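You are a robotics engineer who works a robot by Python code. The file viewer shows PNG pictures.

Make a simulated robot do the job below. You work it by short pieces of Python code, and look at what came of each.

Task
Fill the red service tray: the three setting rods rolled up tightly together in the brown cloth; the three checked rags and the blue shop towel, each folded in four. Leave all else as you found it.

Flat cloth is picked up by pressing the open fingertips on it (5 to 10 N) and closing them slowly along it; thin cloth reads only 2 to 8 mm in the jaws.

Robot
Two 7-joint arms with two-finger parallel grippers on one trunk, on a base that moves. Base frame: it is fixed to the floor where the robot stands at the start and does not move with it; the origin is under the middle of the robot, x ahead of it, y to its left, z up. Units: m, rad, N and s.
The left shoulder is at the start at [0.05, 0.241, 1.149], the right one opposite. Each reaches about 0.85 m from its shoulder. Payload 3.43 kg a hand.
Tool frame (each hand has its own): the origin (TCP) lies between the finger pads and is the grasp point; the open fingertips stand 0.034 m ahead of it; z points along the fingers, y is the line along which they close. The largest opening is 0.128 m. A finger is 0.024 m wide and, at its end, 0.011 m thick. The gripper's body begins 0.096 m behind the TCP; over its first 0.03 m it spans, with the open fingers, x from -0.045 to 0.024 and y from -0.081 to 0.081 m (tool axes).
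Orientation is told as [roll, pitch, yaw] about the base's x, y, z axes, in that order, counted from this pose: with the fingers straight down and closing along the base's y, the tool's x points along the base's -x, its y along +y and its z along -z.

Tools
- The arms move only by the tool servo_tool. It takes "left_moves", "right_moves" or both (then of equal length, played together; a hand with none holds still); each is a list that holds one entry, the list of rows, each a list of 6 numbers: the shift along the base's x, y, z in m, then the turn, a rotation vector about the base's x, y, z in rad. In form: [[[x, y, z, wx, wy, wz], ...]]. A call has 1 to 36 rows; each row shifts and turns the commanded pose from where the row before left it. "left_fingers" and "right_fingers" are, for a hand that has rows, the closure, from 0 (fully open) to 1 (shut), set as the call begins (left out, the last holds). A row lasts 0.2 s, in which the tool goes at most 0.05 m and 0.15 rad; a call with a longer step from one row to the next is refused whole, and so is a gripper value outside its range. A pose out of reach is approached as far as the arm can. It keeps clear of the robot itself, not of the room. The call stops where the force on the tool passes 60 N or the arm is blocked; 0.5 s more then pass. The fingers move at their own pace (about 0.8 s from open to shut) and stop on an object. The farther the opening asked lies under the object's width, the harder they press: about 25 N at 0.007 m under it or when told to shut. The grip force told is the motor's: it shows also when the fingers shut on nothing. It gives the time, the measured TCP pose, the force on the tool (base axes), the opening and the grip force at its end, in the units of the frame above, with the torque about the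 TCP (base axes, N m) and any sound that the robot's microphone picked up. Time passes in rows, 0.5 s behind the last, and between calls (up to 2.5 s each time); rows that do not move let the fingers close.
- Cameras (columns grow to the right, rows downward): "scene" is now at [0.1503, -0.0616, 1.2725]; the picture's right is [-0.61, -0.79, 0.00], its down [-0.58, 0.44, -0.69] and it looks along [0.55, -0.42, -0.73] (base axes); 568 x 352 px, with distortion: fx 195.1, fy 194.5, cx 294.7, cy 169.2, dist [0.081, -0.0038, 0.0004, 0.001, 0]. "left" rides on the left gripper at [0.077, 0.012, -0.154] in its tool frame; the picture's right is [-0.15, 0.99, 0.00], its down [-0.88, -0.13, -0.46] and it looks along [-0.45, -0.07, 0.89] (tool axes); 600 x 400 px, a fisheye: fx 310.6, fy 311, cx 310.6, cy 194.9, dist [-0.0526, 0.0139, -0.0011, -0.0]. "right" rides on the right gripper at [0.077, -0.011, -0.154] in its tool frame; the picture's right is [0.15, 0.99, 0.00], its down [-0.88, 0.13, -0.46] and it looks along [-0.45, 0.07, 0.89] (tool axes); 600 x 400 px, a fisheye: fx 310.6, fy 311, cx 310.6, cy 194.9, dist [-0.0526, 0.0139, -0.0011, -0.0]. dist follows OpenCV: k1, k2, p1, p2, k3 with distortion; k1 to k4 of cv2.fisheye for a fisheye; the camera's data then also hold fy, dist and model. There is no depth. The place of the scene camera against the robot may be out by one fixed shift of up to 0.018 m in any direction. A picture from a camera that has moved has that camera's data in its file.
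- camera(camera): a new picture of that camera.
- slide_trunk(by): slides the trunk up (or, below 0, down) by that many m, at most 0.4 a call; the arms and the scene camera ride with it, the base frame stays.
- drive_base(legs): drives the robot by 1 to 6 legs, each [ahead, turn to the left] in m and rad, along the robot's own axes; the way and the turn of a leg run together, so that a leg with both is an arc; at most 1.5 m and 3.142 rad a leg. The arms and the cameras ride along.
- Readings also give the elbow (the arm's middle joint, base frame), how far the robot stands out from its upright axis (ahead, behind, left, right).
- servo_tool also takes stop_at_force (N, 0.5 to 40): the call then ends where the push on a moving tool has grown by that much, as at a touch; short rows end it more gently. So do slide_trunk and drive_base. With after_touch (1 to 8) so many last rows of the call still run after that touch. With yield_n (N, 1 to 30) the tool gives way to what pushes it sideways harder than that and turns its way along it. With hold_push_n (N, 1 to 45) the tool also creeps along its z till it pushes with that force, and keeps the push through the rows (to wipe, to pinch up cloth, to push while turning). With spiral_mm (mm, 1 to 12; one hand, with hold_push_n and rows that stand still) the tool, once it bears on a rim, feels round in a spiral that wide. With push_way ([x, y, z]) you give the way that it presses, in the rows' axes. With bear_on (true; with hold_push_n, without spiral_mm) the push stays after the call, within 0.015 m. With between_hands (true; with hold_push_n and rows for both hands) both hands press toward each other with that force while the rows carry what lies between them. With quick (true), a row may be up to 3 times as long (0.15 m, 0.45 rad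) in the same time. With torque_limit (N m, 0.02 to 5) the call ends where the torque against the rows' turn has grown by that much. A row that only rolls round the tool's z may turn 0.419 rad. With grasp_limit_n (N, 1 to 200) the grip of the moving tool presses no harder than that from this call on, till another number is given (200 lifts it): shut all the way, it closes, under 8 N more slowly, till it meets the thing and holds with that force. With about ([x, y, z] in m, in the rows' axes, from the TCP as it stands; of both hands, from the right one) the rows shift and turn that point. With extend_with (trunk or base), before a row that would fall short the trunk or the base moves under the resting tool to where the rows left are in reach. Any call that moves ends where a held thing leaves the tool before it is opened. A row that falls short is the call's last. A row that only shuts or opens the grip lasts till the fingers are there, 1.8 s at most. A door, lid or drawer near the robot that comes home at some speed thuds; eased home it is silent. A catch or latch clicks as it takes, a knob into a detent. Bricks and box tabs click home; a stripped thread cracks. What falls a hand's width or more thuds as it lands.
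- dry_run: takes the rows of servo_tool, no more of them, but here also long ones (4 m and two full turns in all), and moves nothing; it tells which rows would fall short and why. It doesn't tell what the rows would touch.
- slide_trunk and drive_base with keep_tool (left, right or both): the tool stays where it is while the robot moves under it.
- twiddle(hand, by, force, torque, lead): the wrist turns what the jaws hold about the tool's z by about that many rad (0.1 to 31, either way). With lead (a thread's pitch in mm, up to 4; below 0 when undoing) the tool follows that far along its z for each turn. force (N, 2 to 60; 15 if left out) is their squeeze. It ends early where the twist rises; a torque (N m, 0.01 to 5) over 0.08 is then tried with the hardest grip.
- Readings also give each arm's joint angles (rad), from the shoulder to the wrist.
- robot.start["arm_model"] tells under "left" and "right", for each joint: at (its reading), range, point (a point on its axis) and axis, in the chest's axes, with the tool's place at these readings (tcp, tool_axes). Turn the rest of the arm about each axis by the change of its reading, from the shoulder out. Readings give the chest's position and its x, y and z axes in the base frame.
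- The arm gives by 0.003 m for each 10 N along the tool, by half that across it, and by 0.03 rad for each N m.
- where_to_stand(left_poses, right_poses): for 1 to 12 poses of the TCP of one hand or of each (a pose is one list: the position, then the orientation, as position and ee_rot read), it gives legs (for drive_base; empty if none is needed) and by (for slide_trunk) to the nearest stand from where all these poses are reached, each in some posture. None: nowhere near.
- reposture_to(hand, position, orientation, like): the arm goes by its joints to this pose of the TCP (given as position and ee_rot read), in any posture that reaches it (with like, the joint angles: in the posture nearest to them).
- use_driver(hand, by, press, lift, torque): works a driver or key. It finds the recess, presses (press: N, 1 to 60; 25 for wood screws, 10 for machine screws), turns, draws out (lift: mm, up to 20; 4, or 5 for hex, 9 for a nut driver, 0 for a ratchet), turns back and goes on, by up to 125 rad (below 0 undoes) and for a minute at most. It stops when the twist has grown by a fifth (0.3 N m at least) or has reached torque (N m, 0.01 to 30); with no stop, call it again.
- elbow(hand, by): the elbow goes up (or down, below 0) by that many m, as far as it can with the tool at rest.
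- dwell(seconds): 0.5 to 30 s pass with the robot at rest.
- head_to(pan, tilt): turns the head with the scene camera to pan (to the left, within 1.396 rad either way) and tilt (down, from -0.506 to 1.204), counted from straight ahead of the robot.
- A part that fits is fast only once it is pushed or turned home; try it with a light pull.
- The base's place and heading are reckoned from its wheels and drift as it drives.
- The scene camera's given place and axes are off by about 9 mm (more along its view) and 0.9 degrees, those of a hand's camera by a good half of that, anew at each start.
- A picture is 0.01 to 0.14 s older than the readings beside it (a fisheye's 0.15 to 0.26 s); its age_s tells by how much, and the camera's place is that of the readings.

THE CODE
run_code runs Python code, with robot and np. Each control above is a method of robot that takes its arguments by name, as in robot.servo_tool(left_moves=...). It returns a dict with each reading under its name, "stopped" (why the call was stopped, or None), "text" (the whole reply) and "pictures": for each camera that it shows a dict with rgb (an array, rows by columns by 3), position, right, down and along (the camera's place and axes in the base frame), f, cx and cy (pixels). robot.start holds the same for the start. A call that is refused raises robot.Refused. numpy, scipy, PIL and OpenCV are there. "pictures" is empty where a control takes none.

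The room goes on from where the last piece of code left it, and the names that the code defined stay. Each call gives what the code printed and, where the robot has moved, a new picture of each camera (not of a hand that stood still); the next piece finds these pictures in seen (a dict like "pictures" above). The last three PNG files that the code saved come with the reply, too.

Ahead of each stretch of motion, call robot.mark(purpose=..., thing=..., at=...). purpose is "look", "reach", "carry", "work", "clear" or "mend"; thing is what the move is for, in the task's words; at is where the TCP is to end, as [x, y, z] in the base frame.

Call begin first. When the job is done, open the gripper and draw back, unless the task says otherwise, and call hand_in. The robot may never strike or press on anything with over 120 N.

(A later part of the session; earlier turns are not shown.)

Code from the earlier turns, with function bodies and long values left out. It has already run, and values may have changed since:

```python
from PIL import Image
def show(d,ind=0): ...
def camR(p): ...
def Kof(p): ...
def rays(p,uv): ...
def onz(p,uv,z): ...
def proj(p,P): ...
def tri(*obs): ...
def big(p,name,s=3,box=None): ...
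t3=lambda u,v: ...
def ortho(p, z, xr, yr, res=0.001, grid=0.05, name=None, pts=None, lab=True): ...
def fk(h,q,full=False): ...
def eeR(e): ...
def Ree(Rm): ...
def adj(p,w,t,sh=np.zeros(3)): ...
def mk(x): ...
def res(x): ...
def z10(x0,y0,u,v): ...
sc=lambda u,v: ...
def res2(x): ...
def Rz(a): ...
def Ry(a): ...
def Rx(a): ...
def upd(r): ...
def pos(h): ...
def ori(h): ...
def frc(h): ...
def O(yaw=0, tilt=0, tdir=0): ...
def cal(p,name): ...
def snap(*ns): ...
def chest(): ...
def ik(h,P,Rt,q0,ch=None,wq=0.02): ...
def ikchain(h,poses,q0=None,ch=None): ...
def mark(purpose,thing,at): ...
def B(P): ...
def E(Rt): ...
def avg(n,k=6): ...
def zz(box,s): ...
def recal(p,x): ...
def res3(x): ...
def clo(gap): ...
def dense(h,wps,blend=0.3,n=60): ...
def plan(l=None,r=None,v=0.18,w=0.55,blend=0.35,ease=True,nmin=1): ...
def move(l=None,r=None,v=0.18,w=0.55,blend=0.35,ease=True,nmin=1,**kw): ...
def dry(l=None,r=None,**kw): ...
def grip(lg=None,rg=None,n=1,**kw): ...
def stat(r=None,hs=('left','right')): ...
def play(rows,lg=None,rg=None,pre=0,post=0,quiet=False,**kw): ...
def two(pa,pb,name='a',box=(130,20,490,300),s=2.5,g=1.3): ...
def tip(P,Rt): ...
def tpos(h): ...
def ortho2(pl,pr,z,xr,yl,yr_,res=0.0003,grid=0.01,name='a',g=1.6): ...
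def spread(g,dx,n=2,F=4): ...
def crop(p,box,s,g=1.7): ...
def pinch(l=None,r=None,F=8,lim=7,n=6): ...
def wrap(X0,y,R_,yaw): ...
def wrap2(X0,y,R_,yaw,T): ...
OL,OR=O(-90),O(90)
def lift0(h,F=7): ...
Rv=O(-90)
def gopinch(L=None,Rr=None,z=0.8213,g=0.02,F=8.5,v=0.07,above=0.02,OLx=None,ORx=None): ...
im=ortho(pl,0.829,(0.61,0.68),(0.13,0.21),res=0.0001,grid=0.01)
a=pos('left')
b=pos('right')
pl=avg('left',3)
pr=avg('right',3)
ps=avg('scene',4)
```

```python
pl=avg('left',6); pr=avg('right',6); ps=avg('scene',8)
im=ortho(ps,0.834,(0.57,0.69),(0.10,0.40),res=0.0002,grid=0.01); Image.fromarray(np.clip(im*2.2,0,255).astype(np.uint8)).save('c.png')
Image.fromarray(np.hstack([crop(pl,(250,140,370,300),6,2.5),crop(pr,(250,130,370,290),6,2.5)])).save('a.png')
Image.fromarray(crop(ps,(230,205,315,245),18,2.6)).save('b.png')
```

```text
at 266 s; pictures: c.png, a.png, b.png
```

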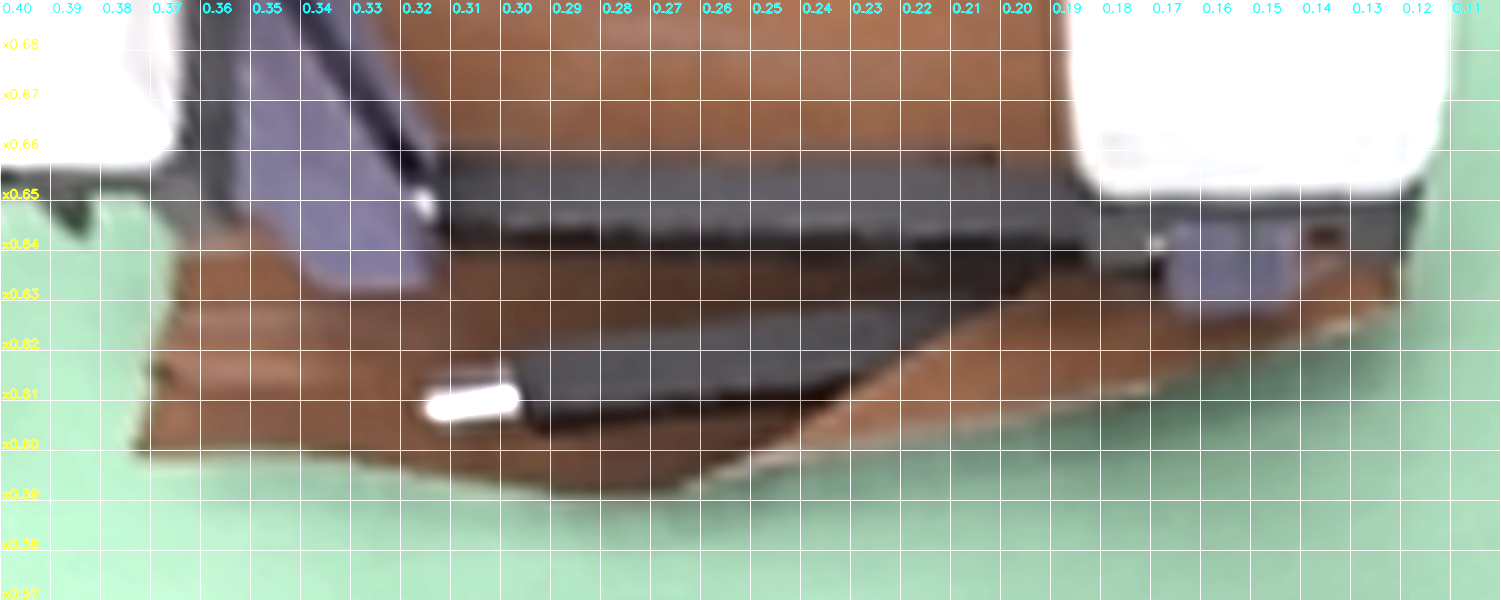

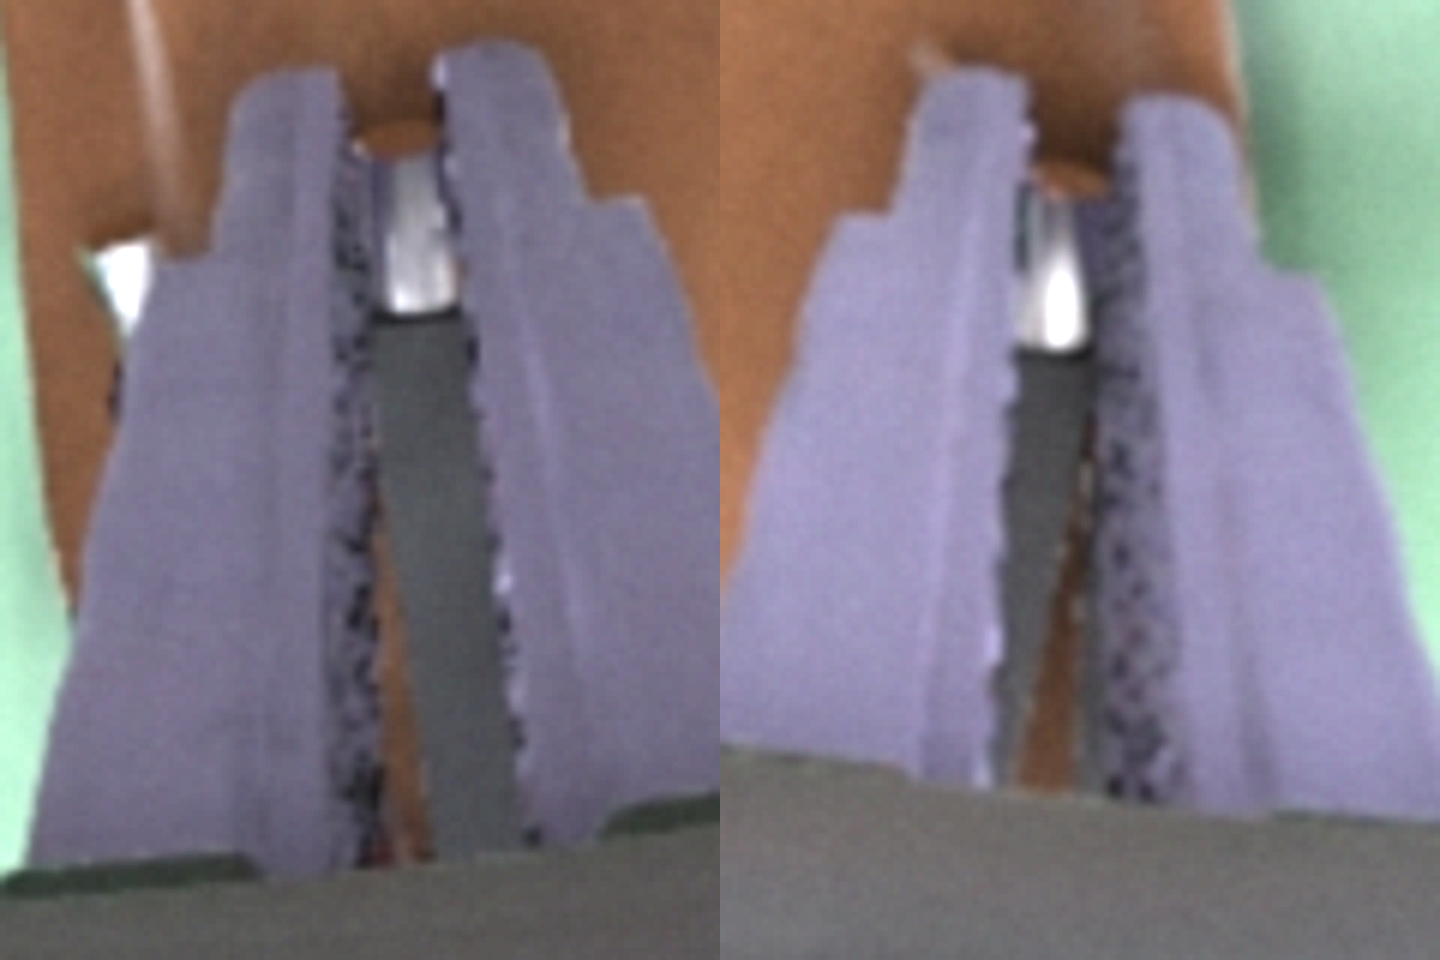

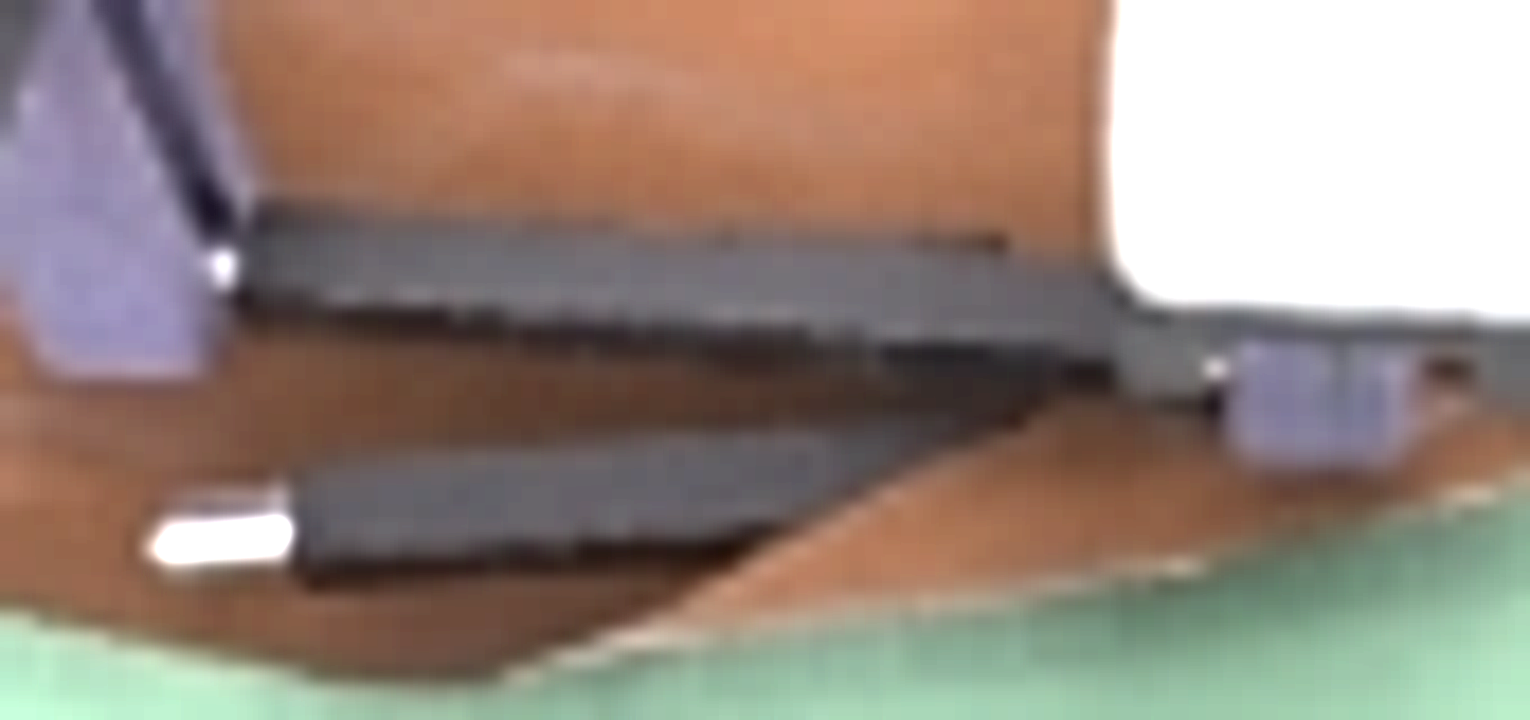

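```python
a1=pos('left'); b1=pos('right')
mark('mend','175 mm setting rod',(0.652,a1[1],a1[2]))
move(l=[a1+[0,0,0.004],np.array([0.652,a1[1],a1[2]+0.004]),np.array([0.652,a1[1],a1[2]])],
     r=[b1+[0,0,0.004],np.array([0.6515,b1[1],b1[2]+0.004]),np.array([0.6515,b1[1],b1[2]-0.0003])],v=0.02,blend=0.2)
ps=avg('scene',8)
im=ortho(ps,0.834,(0.57,0.69),(0.10,0.40),res=0.0002,grid=0.01); Image.fromarray(np.clip(im*2.4,0,255).astype(np.uint8)).save('c.png')
print(ps['position'])
```

```text
l [0.6519 0.3263 0.872 ] z [ 0.  0. -1.] F [1.1 3.  0.7] gap 0.0094 12.1 q [ 1.15  0.78 -1.41  2.    1.24 -1.57 -0.37]
  r [0.6507 0.157  0.8727] z [-0. -0. -1.] F [-0.1  0.2 -0.1] gap 0.0094 10.9 q [ 1.3   0.23 -1.58  1.7   1.3  -1.53 -0.11]
[0.4245 0.1653 1.3192]
at 268 s; pictures: scene, right, left, c.png
```

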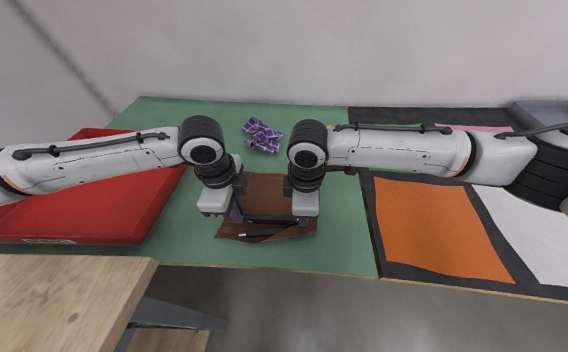

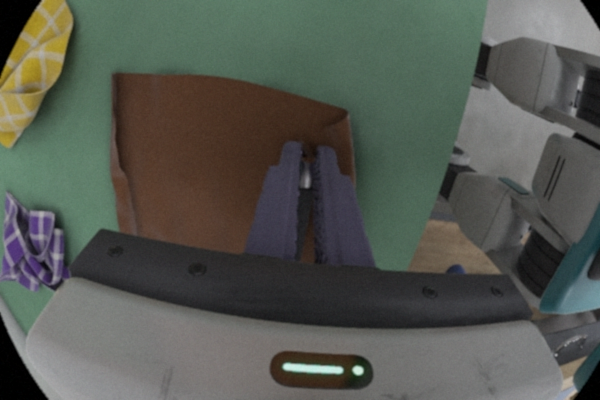

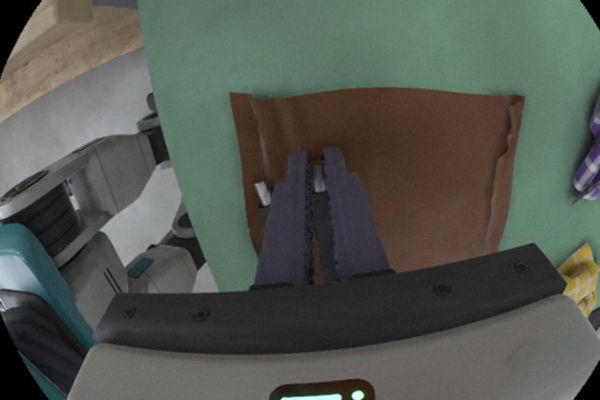

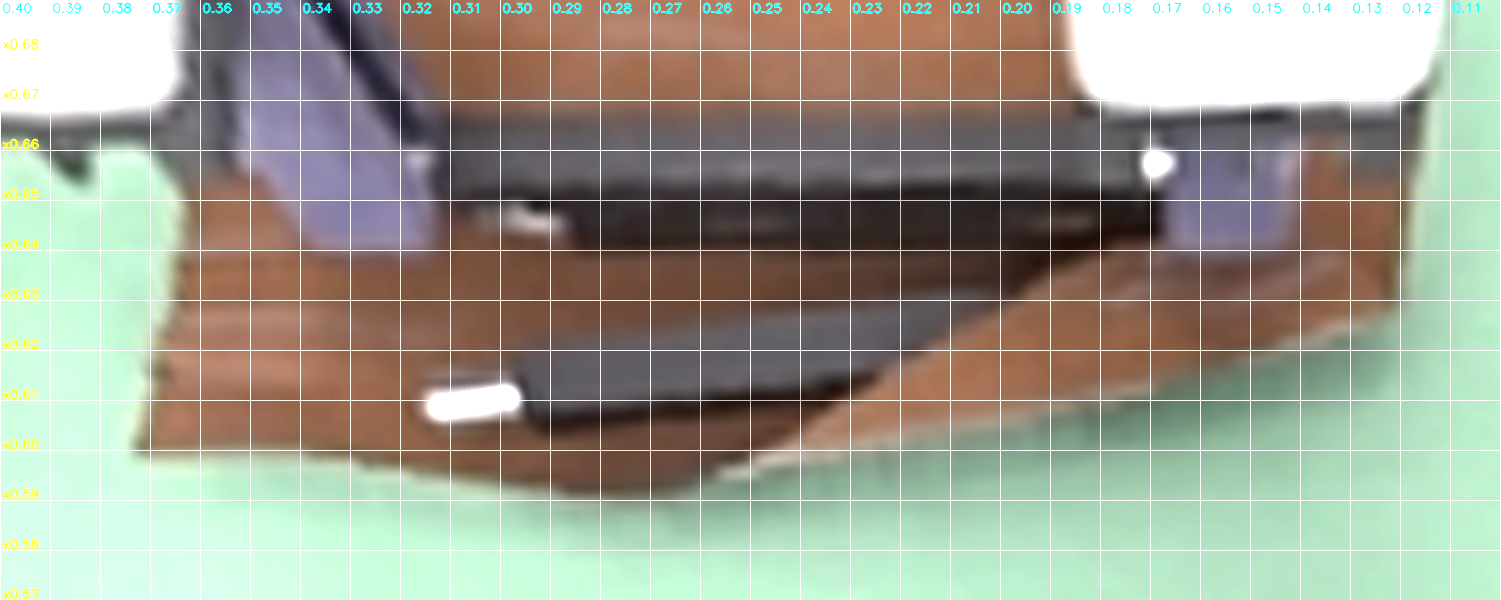

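```python
grip(lg=0.022,rg=0.022,quiet=True,grasp_limit_n=200)
a1=pos('left'); b1=pos('right')
move(l=[a1+[0,0,0.028]],r=[b1+[0,0,0.028]],v=0.12,quiet=True,ease=False)
G=0.09
def nf(x,y,z,g=G): return tip((x+g/2,y,z),Rv)
mark('work','150 mm setting rod',(0.632+G/2,0.272,0.86))
move(l=[nf(0.6055,0.285,0.866),nf(0.6055,0.272,0.858)],r=[tip((0.72,0.13,0.885),OR),tip((0.79,0.125,0.885),OR)],lg=G,v=0.14,quiet=True)
move(l=[nf(0.6055,0.272,0.8262),nf(0.632,0.272,0.8262)],v=0.04,blend=0.12)
pl=avg('left',5); ps=avg('scene',6)
im=ortho(ps,0.834,(0.57,0.69),(0.10,0.40),res=0.0002,grid=0.01); Image.fromarray(np.clip(im*2.4,0,255).astype(np.uint8)).save('c.png')
im=ortho(pl,0.835,(0.57,0.70),(0.17,0.39),res=0.0002,grid=0.01); Image.fromarray(np.clip(im*2.0,0,255).astype(np.uint8)).save('b.png')
```

```text
l [0.6767 0.2723 0.86  ] z [ 0. -0. -1.] F [-2.5 -1.4  0.5] gap 0.0902 0.3 q [ 1.15  0.58 -1.42  1.83  1.21 -1.58 -0.34]
at 274 s; pictures: scene, right, left, c.png, b.png
```

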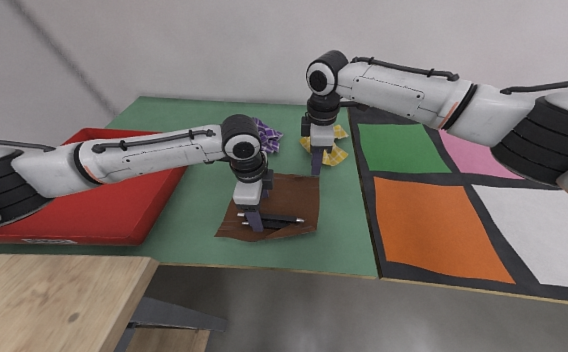

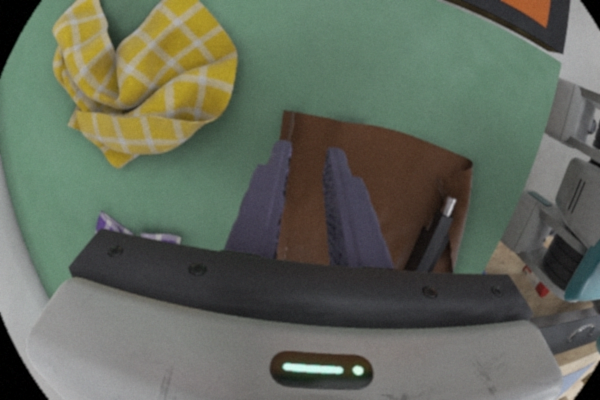

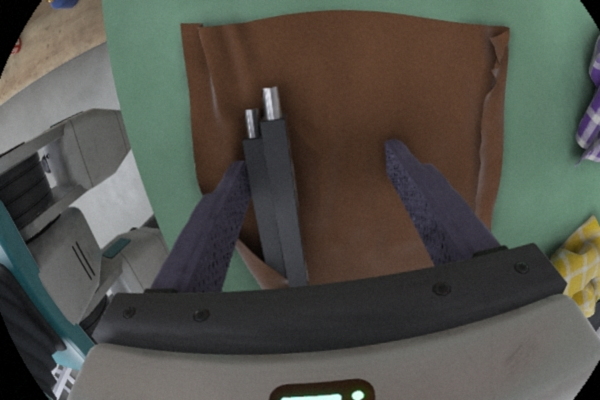

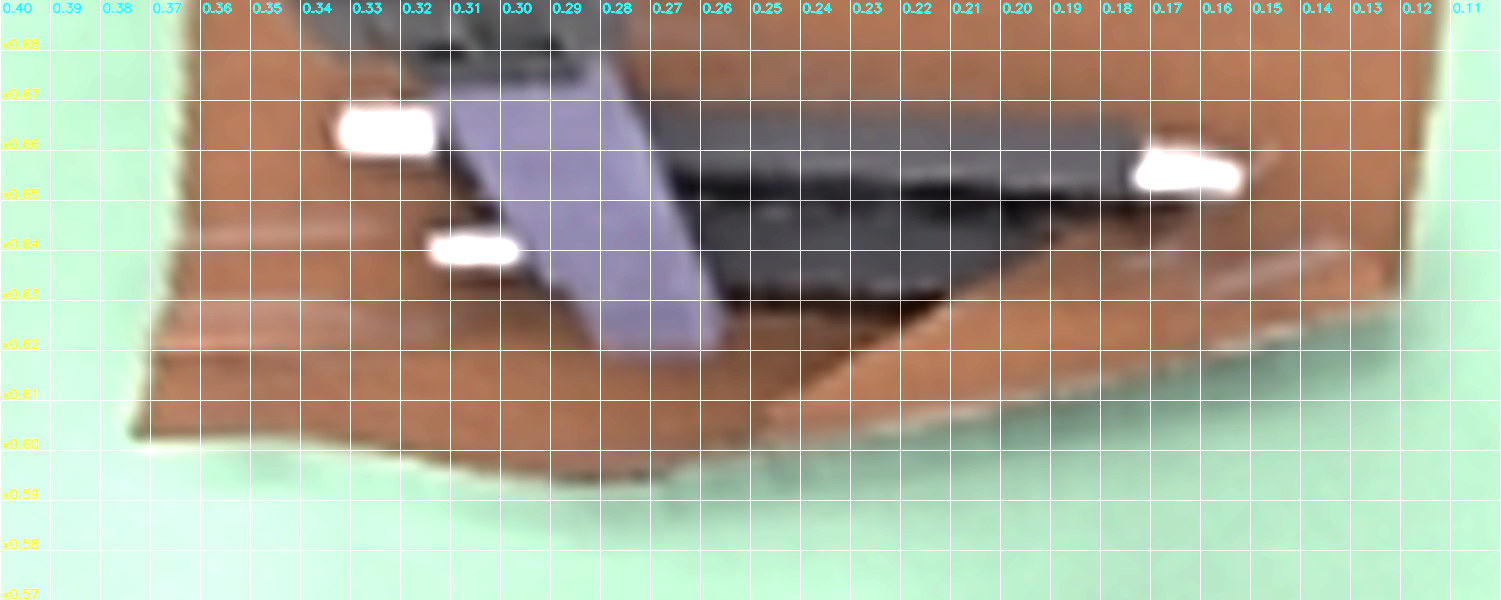

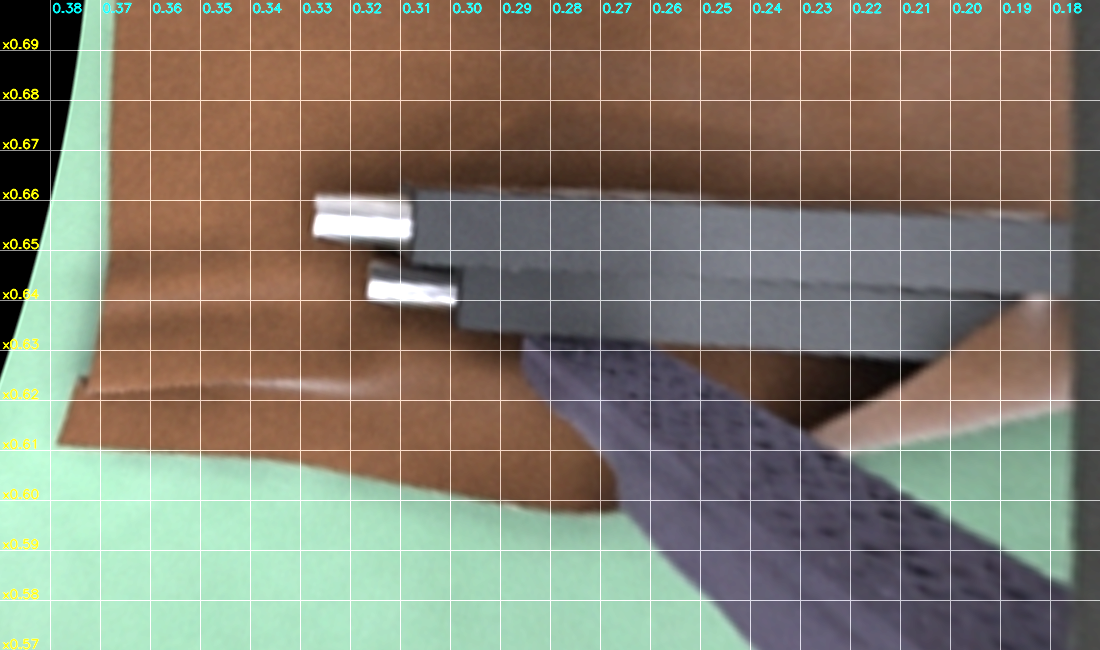

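```python
mark('work','inner edge of the brown cloth',(0.643+G/2,0.282,0.873))
move(l=[nf(0.626,0.274,0.852),nf(0.582,0.284,0.852),nf(0.582,0.284,0.8228)],v=0.1,blend=0.3,quiet=True,ease=False)
move(l=[nf(0.603,0.284,0.8232),nf(0.628,0.284,0.8275),nf(0.632,0.284,0.838),nf(0.6425,0.284,0.840)],v=0.045,blend=0.2)
pl=avg('left',5); ps=avg('scene',6)
Image.fromarray(crop(ps,(205,195,330,250),12,2.4)).save('c.png')
im=ortho(pl,0.835,(0.57,0.70),(0.17,0.39),res=0.0002,grid=0.01); Image.fromarray(np.clip(im*2.0,0,255).astype(np.uint8)).save('b.png')
```

```text
l [0.6876 0.2841 0.8743] z [ 0. -0. -1.] F [ 0.1 -1.4  1. ] gap 0.0899 0.1 q [ 1.18  0.61 -1.4   1.82  1.25 -1.59 -0.38]
at 278 s; pictures: scene, left, c.png, b.png
```

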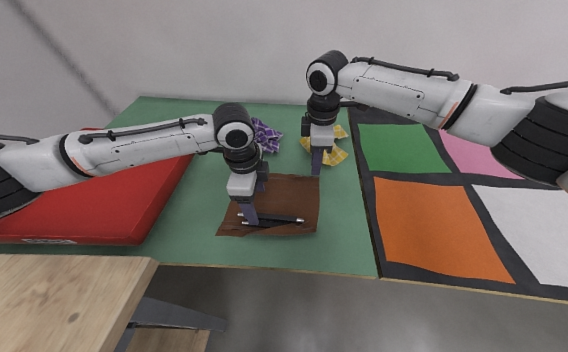

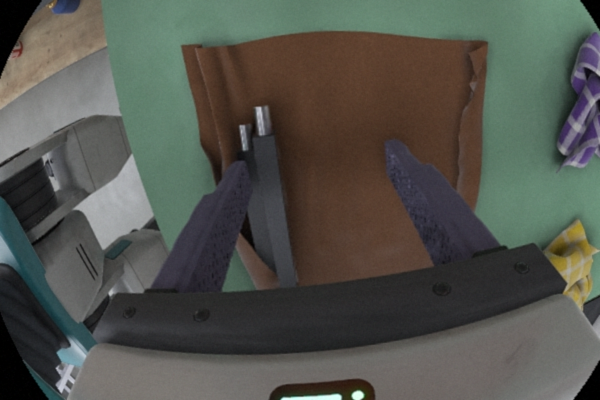

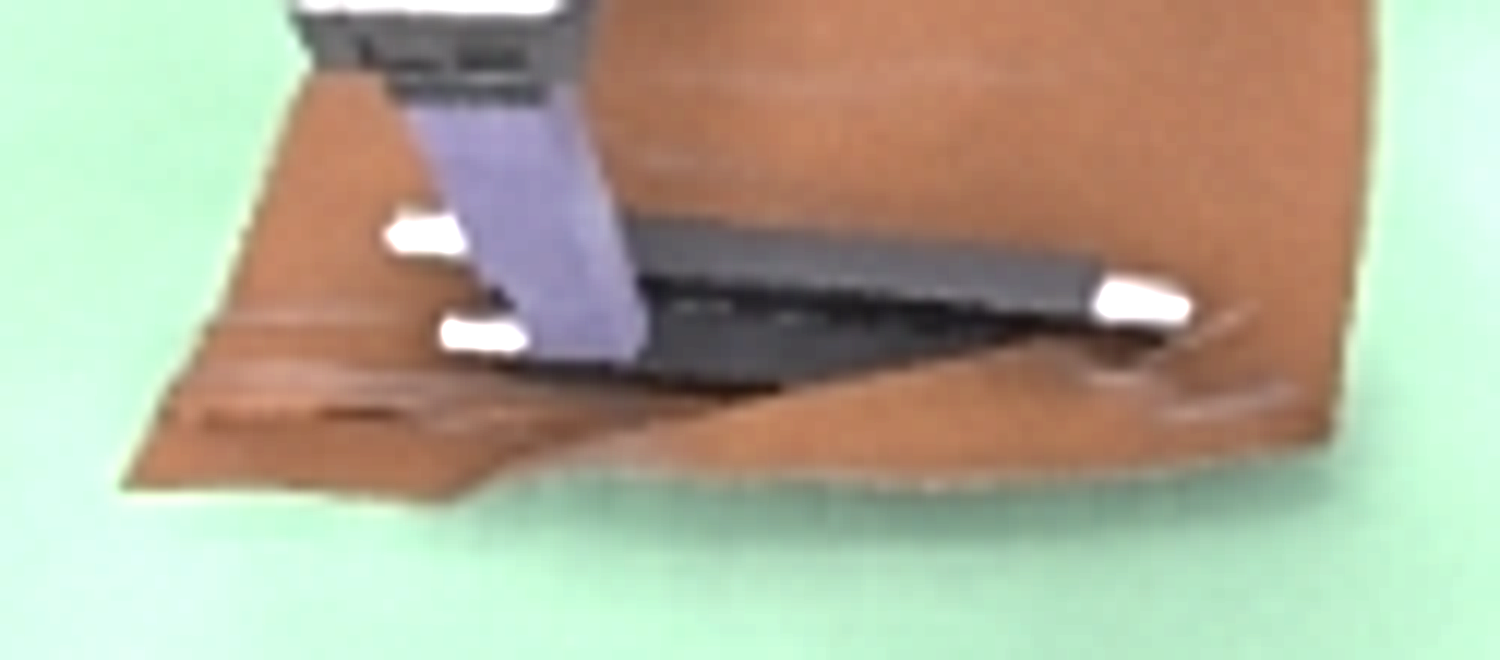

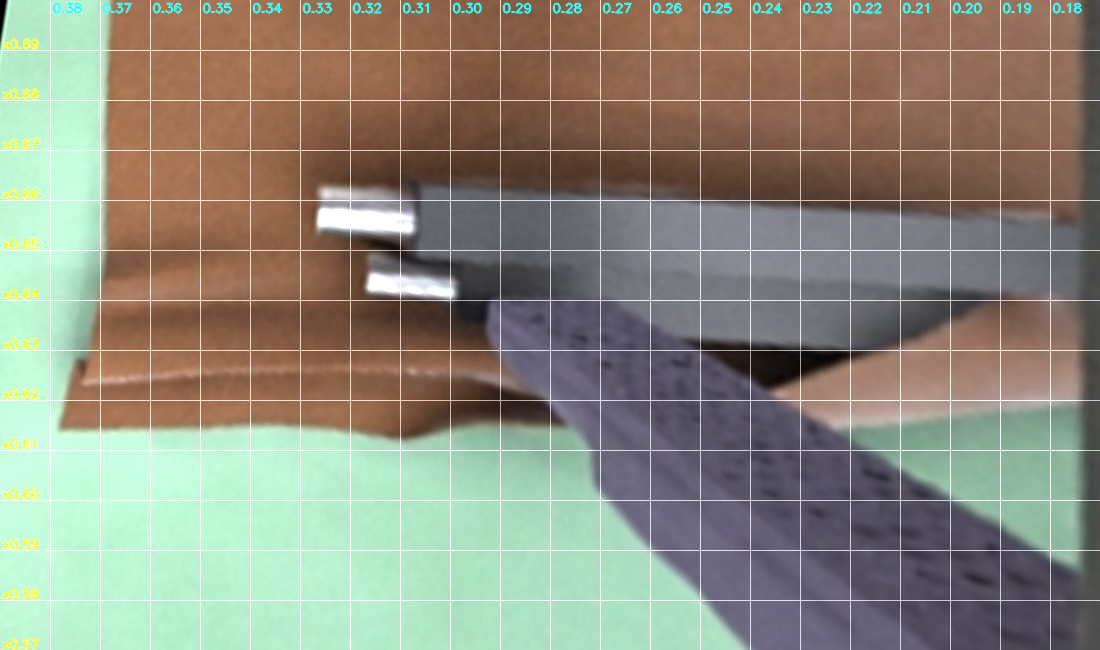

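```python
mark('work','inner edge of the brown cloth',(0.63+G/2,0.28,0.8565))
move(l=[nf(0.632,0.275,0.855),nf(0.603,0.21,0.85),nf(0.603,0.205,0.8222)],v=0.12,blend=0.3,quiet=True,ease=False)
move(l=[nf(0.624,0.21,0.8222),nf(0.6275,0.275,0.8222)],v=0.05,blend=0.2)
pl=avg('left',5); ps=avg('scene',6)
Image.fromarray(crop(ps,(205,195,330,250),12,2.4)).save('c.png')
im=ortho(pl,0.83,(0.57,0.70),(0.17,0.39),res=0.0002,grid=0.01); Image.fromarray(np.clip(im*2.0,0,255).astype(np.uint8)).save('b.png')
```

```text
l [0.6726 0.2749 0.8566] z [ 0.01 -0.   -1.  ] F [-0.1 -1.6  0.4] gap 0.0899 0.0 q [ 1.15  0.6  -1.44  1.85  1.21 -1.56 -0.33]
at 282 s; pictures: scene, left, c.png, b.png
```

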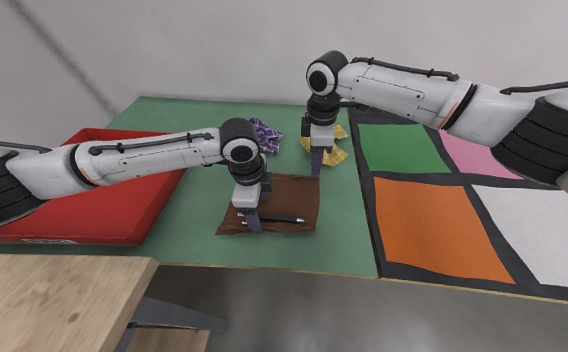

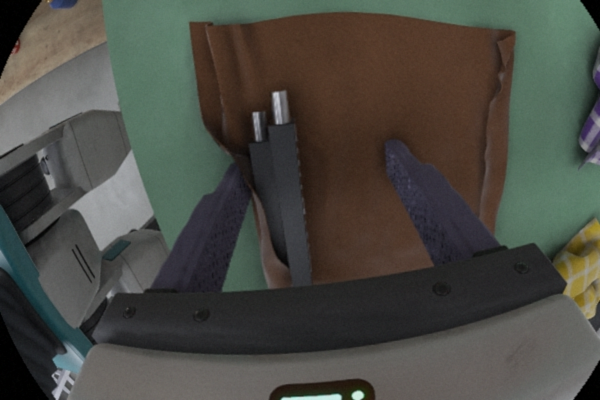

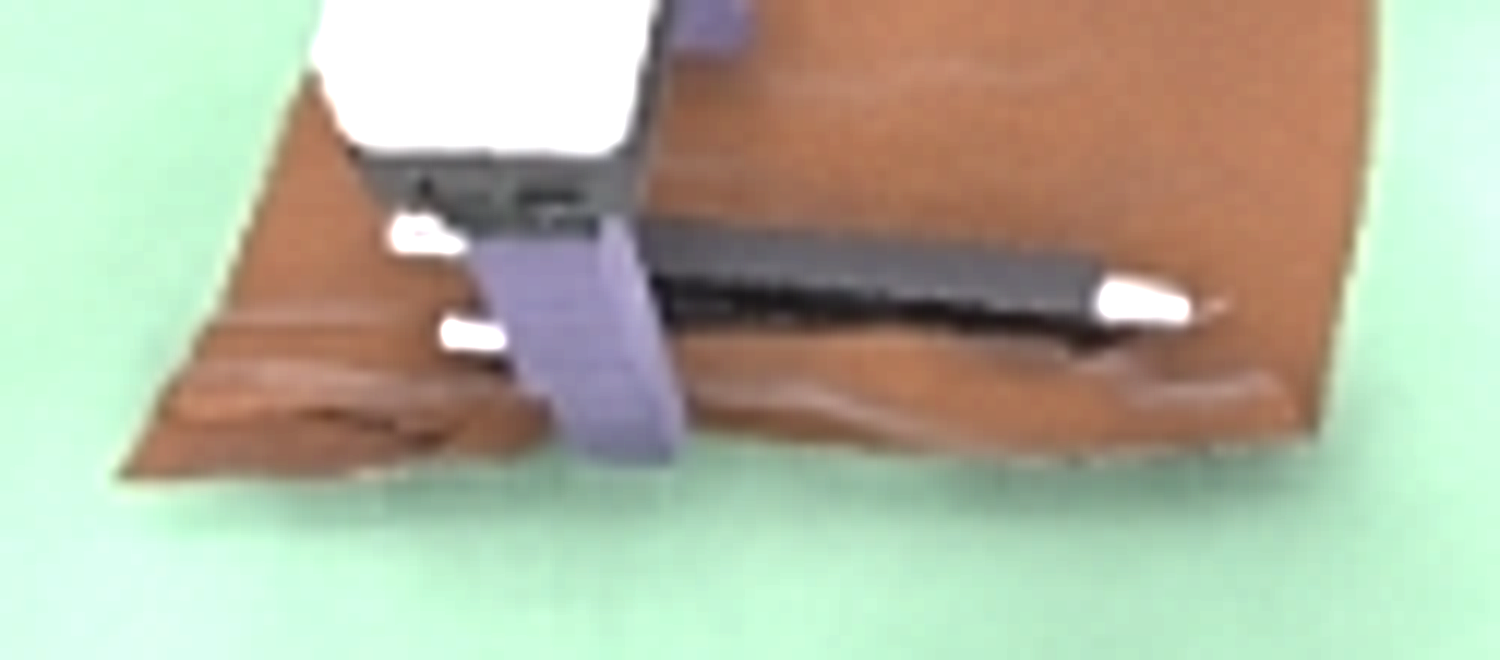

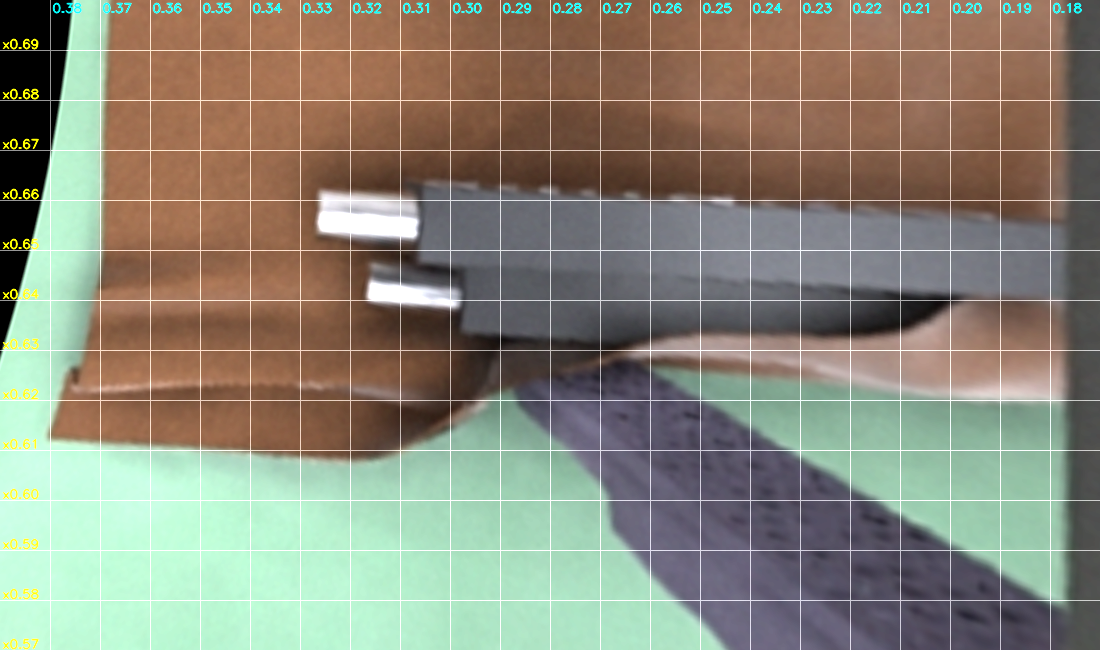

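```python
mark('work','inner edge of the brown cloth',(0.655+G/2,0.362,0.866))
move(l=[nf(0.631,0.32,0.8222),nf(0.637,0.358,0.8222),nf(0.647,0.364,0.829)],v=0.05,blend=0.3)
pl=avg('left',5); ps=avg('scene',6)
Image.fromarray(crop(ps,(205,195,330,250),12,2.4)).save('c.png')
im=ortho(pl,0.83,(0.57,0.70),(0.22,0.42),res=0.0002,grid=0.01); Image.fromarray(np.clip(im*2.0,0,255).astype(np.uint8)).save('b.png')
```

```text
l [0.6929 0.3643 0.8636] z [-0. -0. -1.] F [-0.6 -1.2 -0.9] gap 0.0899 0.0 q [ 1.15  0.82 -1.39  1.84  1.27 -1.52 -0.56]
at 284 s; pictures: scene, left, c.png, b.png
```

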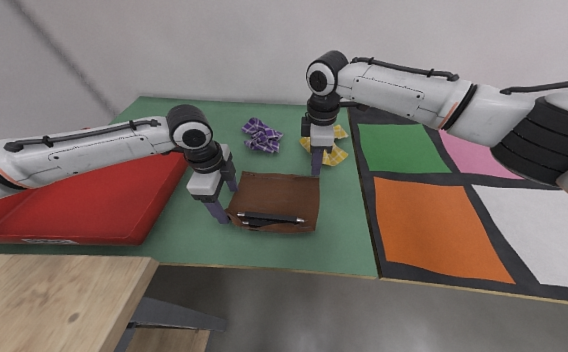

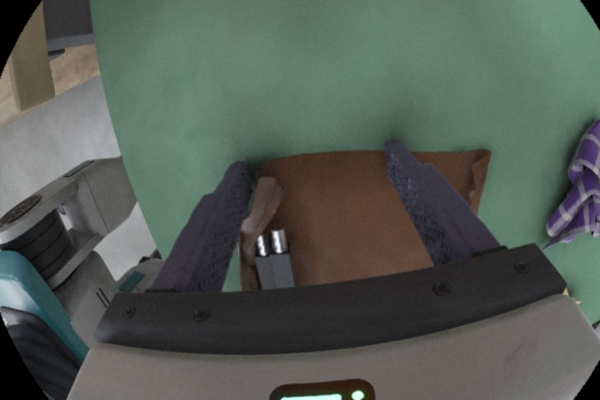

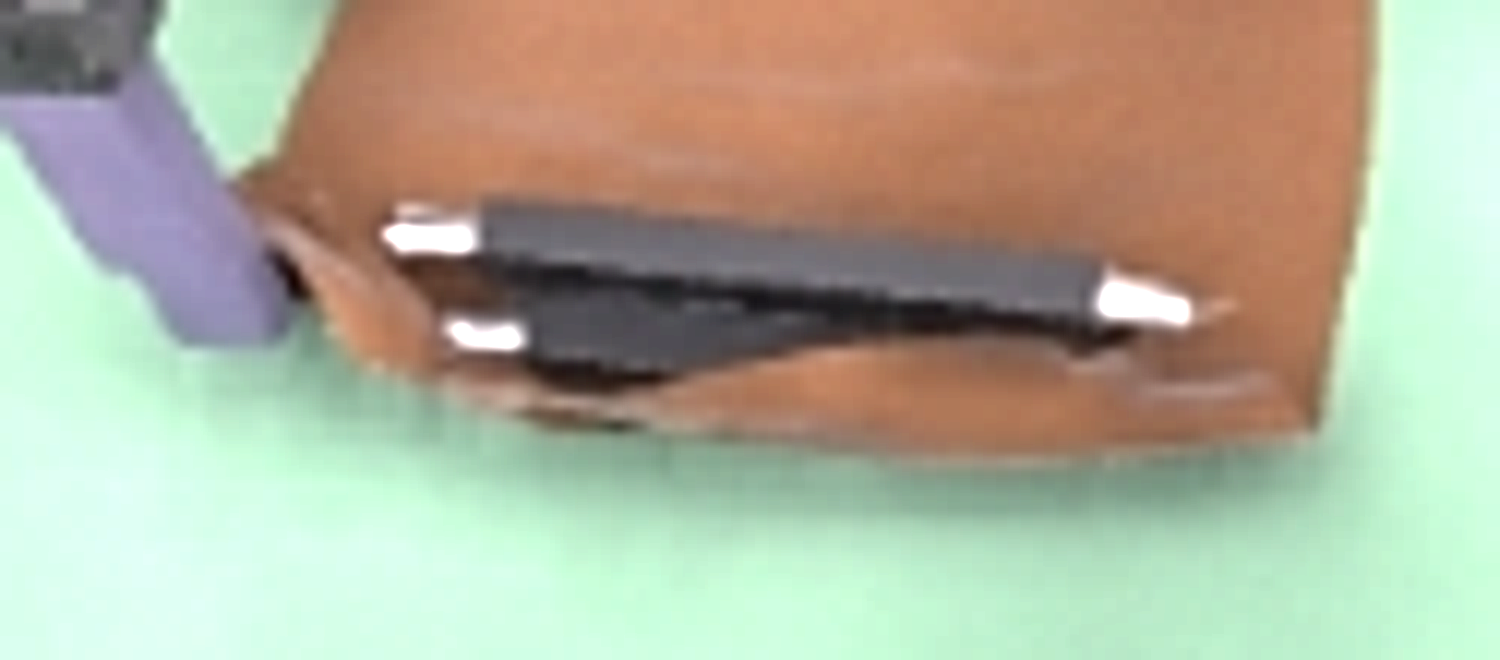

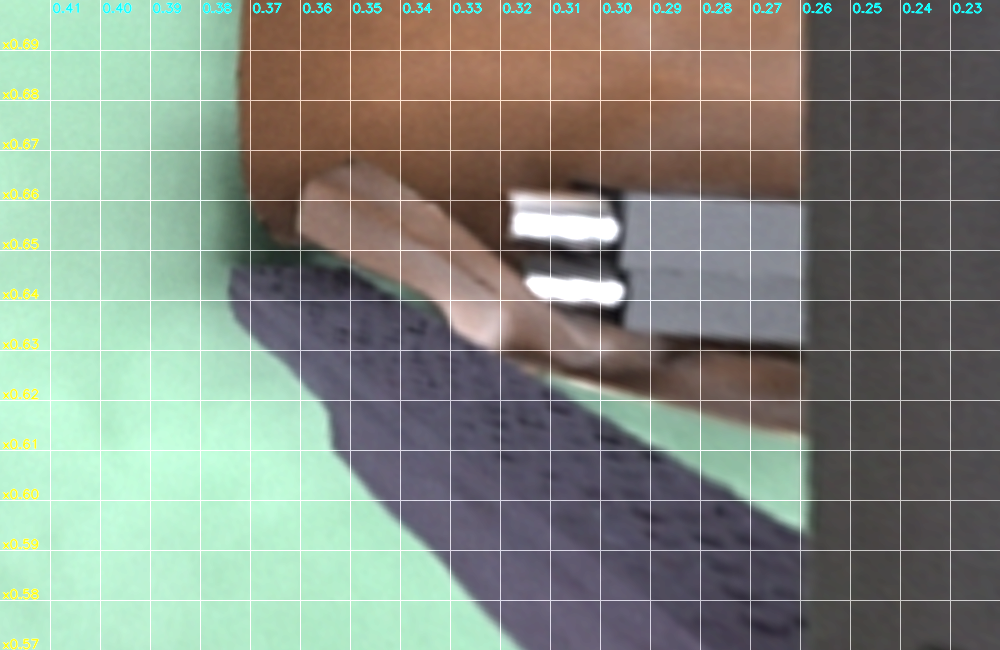

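```python
mark('reach','outer edge of the brown cloth',(0.805,0.345,0.895))
move(l=[nf(0.65,0.364,0.862),tip((0.795,0.343,0.865),Rv)],r=[tip((0.795,0.125,0.875),OR),tip((0.797,0.127,0.865),OR)],lg=0.03,rg=0.03,v=0.14,blend=0.3)
pl=avg('left',5); pr=avg('right',5); ps=avg('scene',6)
Image.fromarray(crop(ps,(205,195,330,250),12,2.4)).save('c.png')
ortho2(pl,pr,0.823,(0.74,0.86),(0.25,0.39),(0.08,0.22),res=0.00016,name='a')
```

```text
l [0.7947 0.3428 0.8988] z [ 0.  0. -1.] F [-1.1 -2.4  0.8] gap 0.0299 0.0 q [ 1.29  0.57 -1.36  1.4   1.33 -1.58 -0.76]
  r [0.7972 0.1269 0.8993] z [-0. -0. -1.] F [-0.1  0.1  1. ] gap 0.0294 0.1 q [ 1.38  0.13 -1.5   1.1   1.38 -1.53 -0.61]
at 286 s; pictures: scene, right, left, c.png, a.png
```

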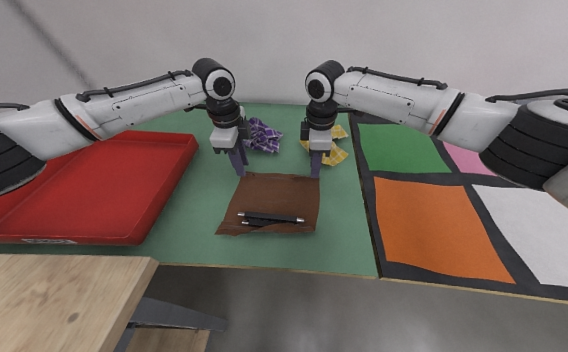

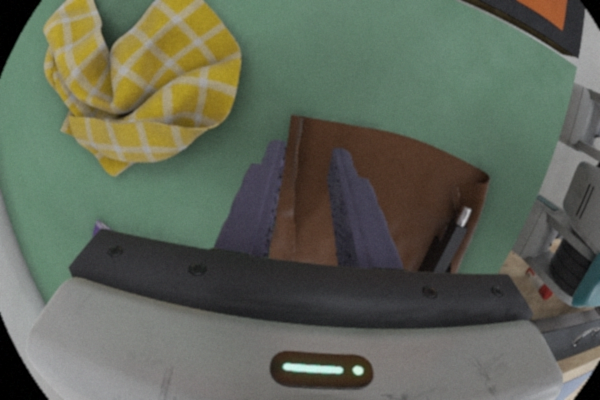

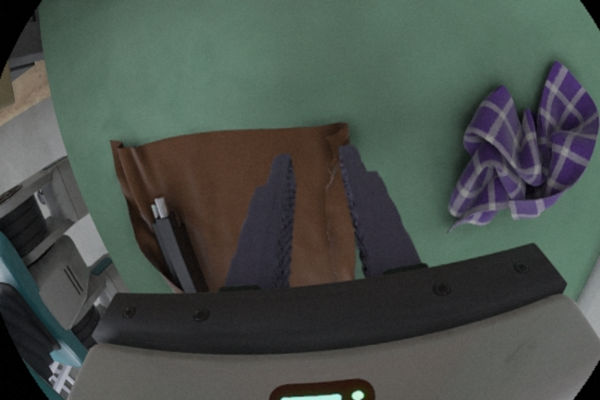

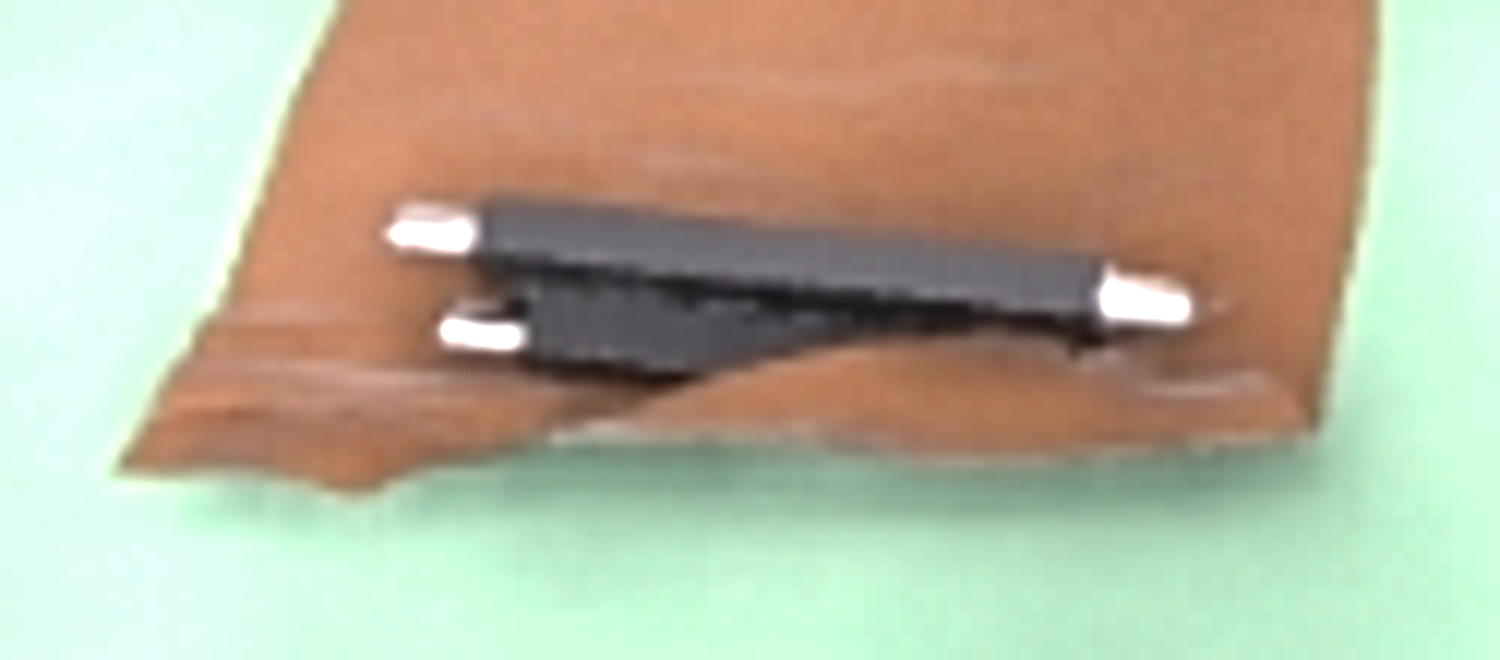

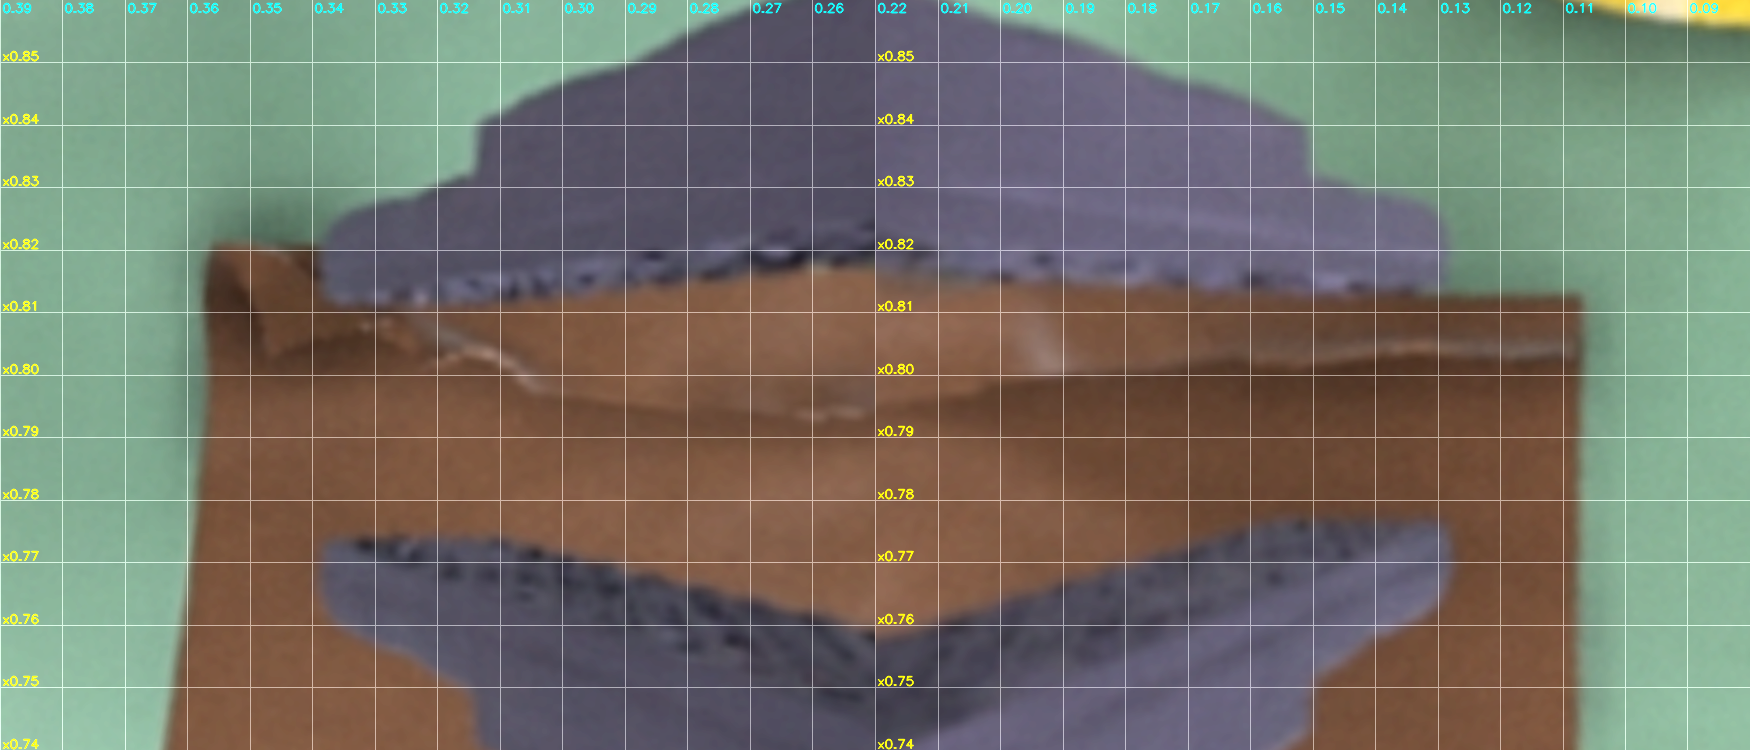

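```python
mark('mend','inner edge of the brown cloth',(0.668+G/2,0.36,0.856))
move(l=[nf(0.66,0.28,0.868),nf(0.606,0.235,0.862),nf(0.604,0.235,0.8222)],lg=G,v=0.18,blend=0.3,quiet=True,ease=False)
move(l=[nf(0.626,0.245,0.8222),nf(0.631,0.318,0.8222),nf(0.640,0.352,0.8222),nf(0.660,0.358,0.826),nf(0.672,0.358,0.834)],v=0.06,blend=0.3)
pl=avg('left',5); ps=avg('scene',6)
Image.fromarray(crop(ps,(205,185,330,240),12,2.4)).save('c.png')
im=ortho(pl,0.83,(0.59,0.72),(0.22,0.42),res=0.0002,grid=0.01); Image.fromarray(np.clip(im*2.0,0,255).astype(np.uint8)).save('b.png')
```

```text
l [0.717  0.3585 0.8686] z [ 0.   -0.01 -1.  ] F [-0.3 -0.9 -1.3] gap 0.0899 0.1 q [ 1.19  0.77 -1.4   1.75  1.29 -1.52 -0.6 ]
at 292 s; pictures: scene, left, c.png, b.png
```

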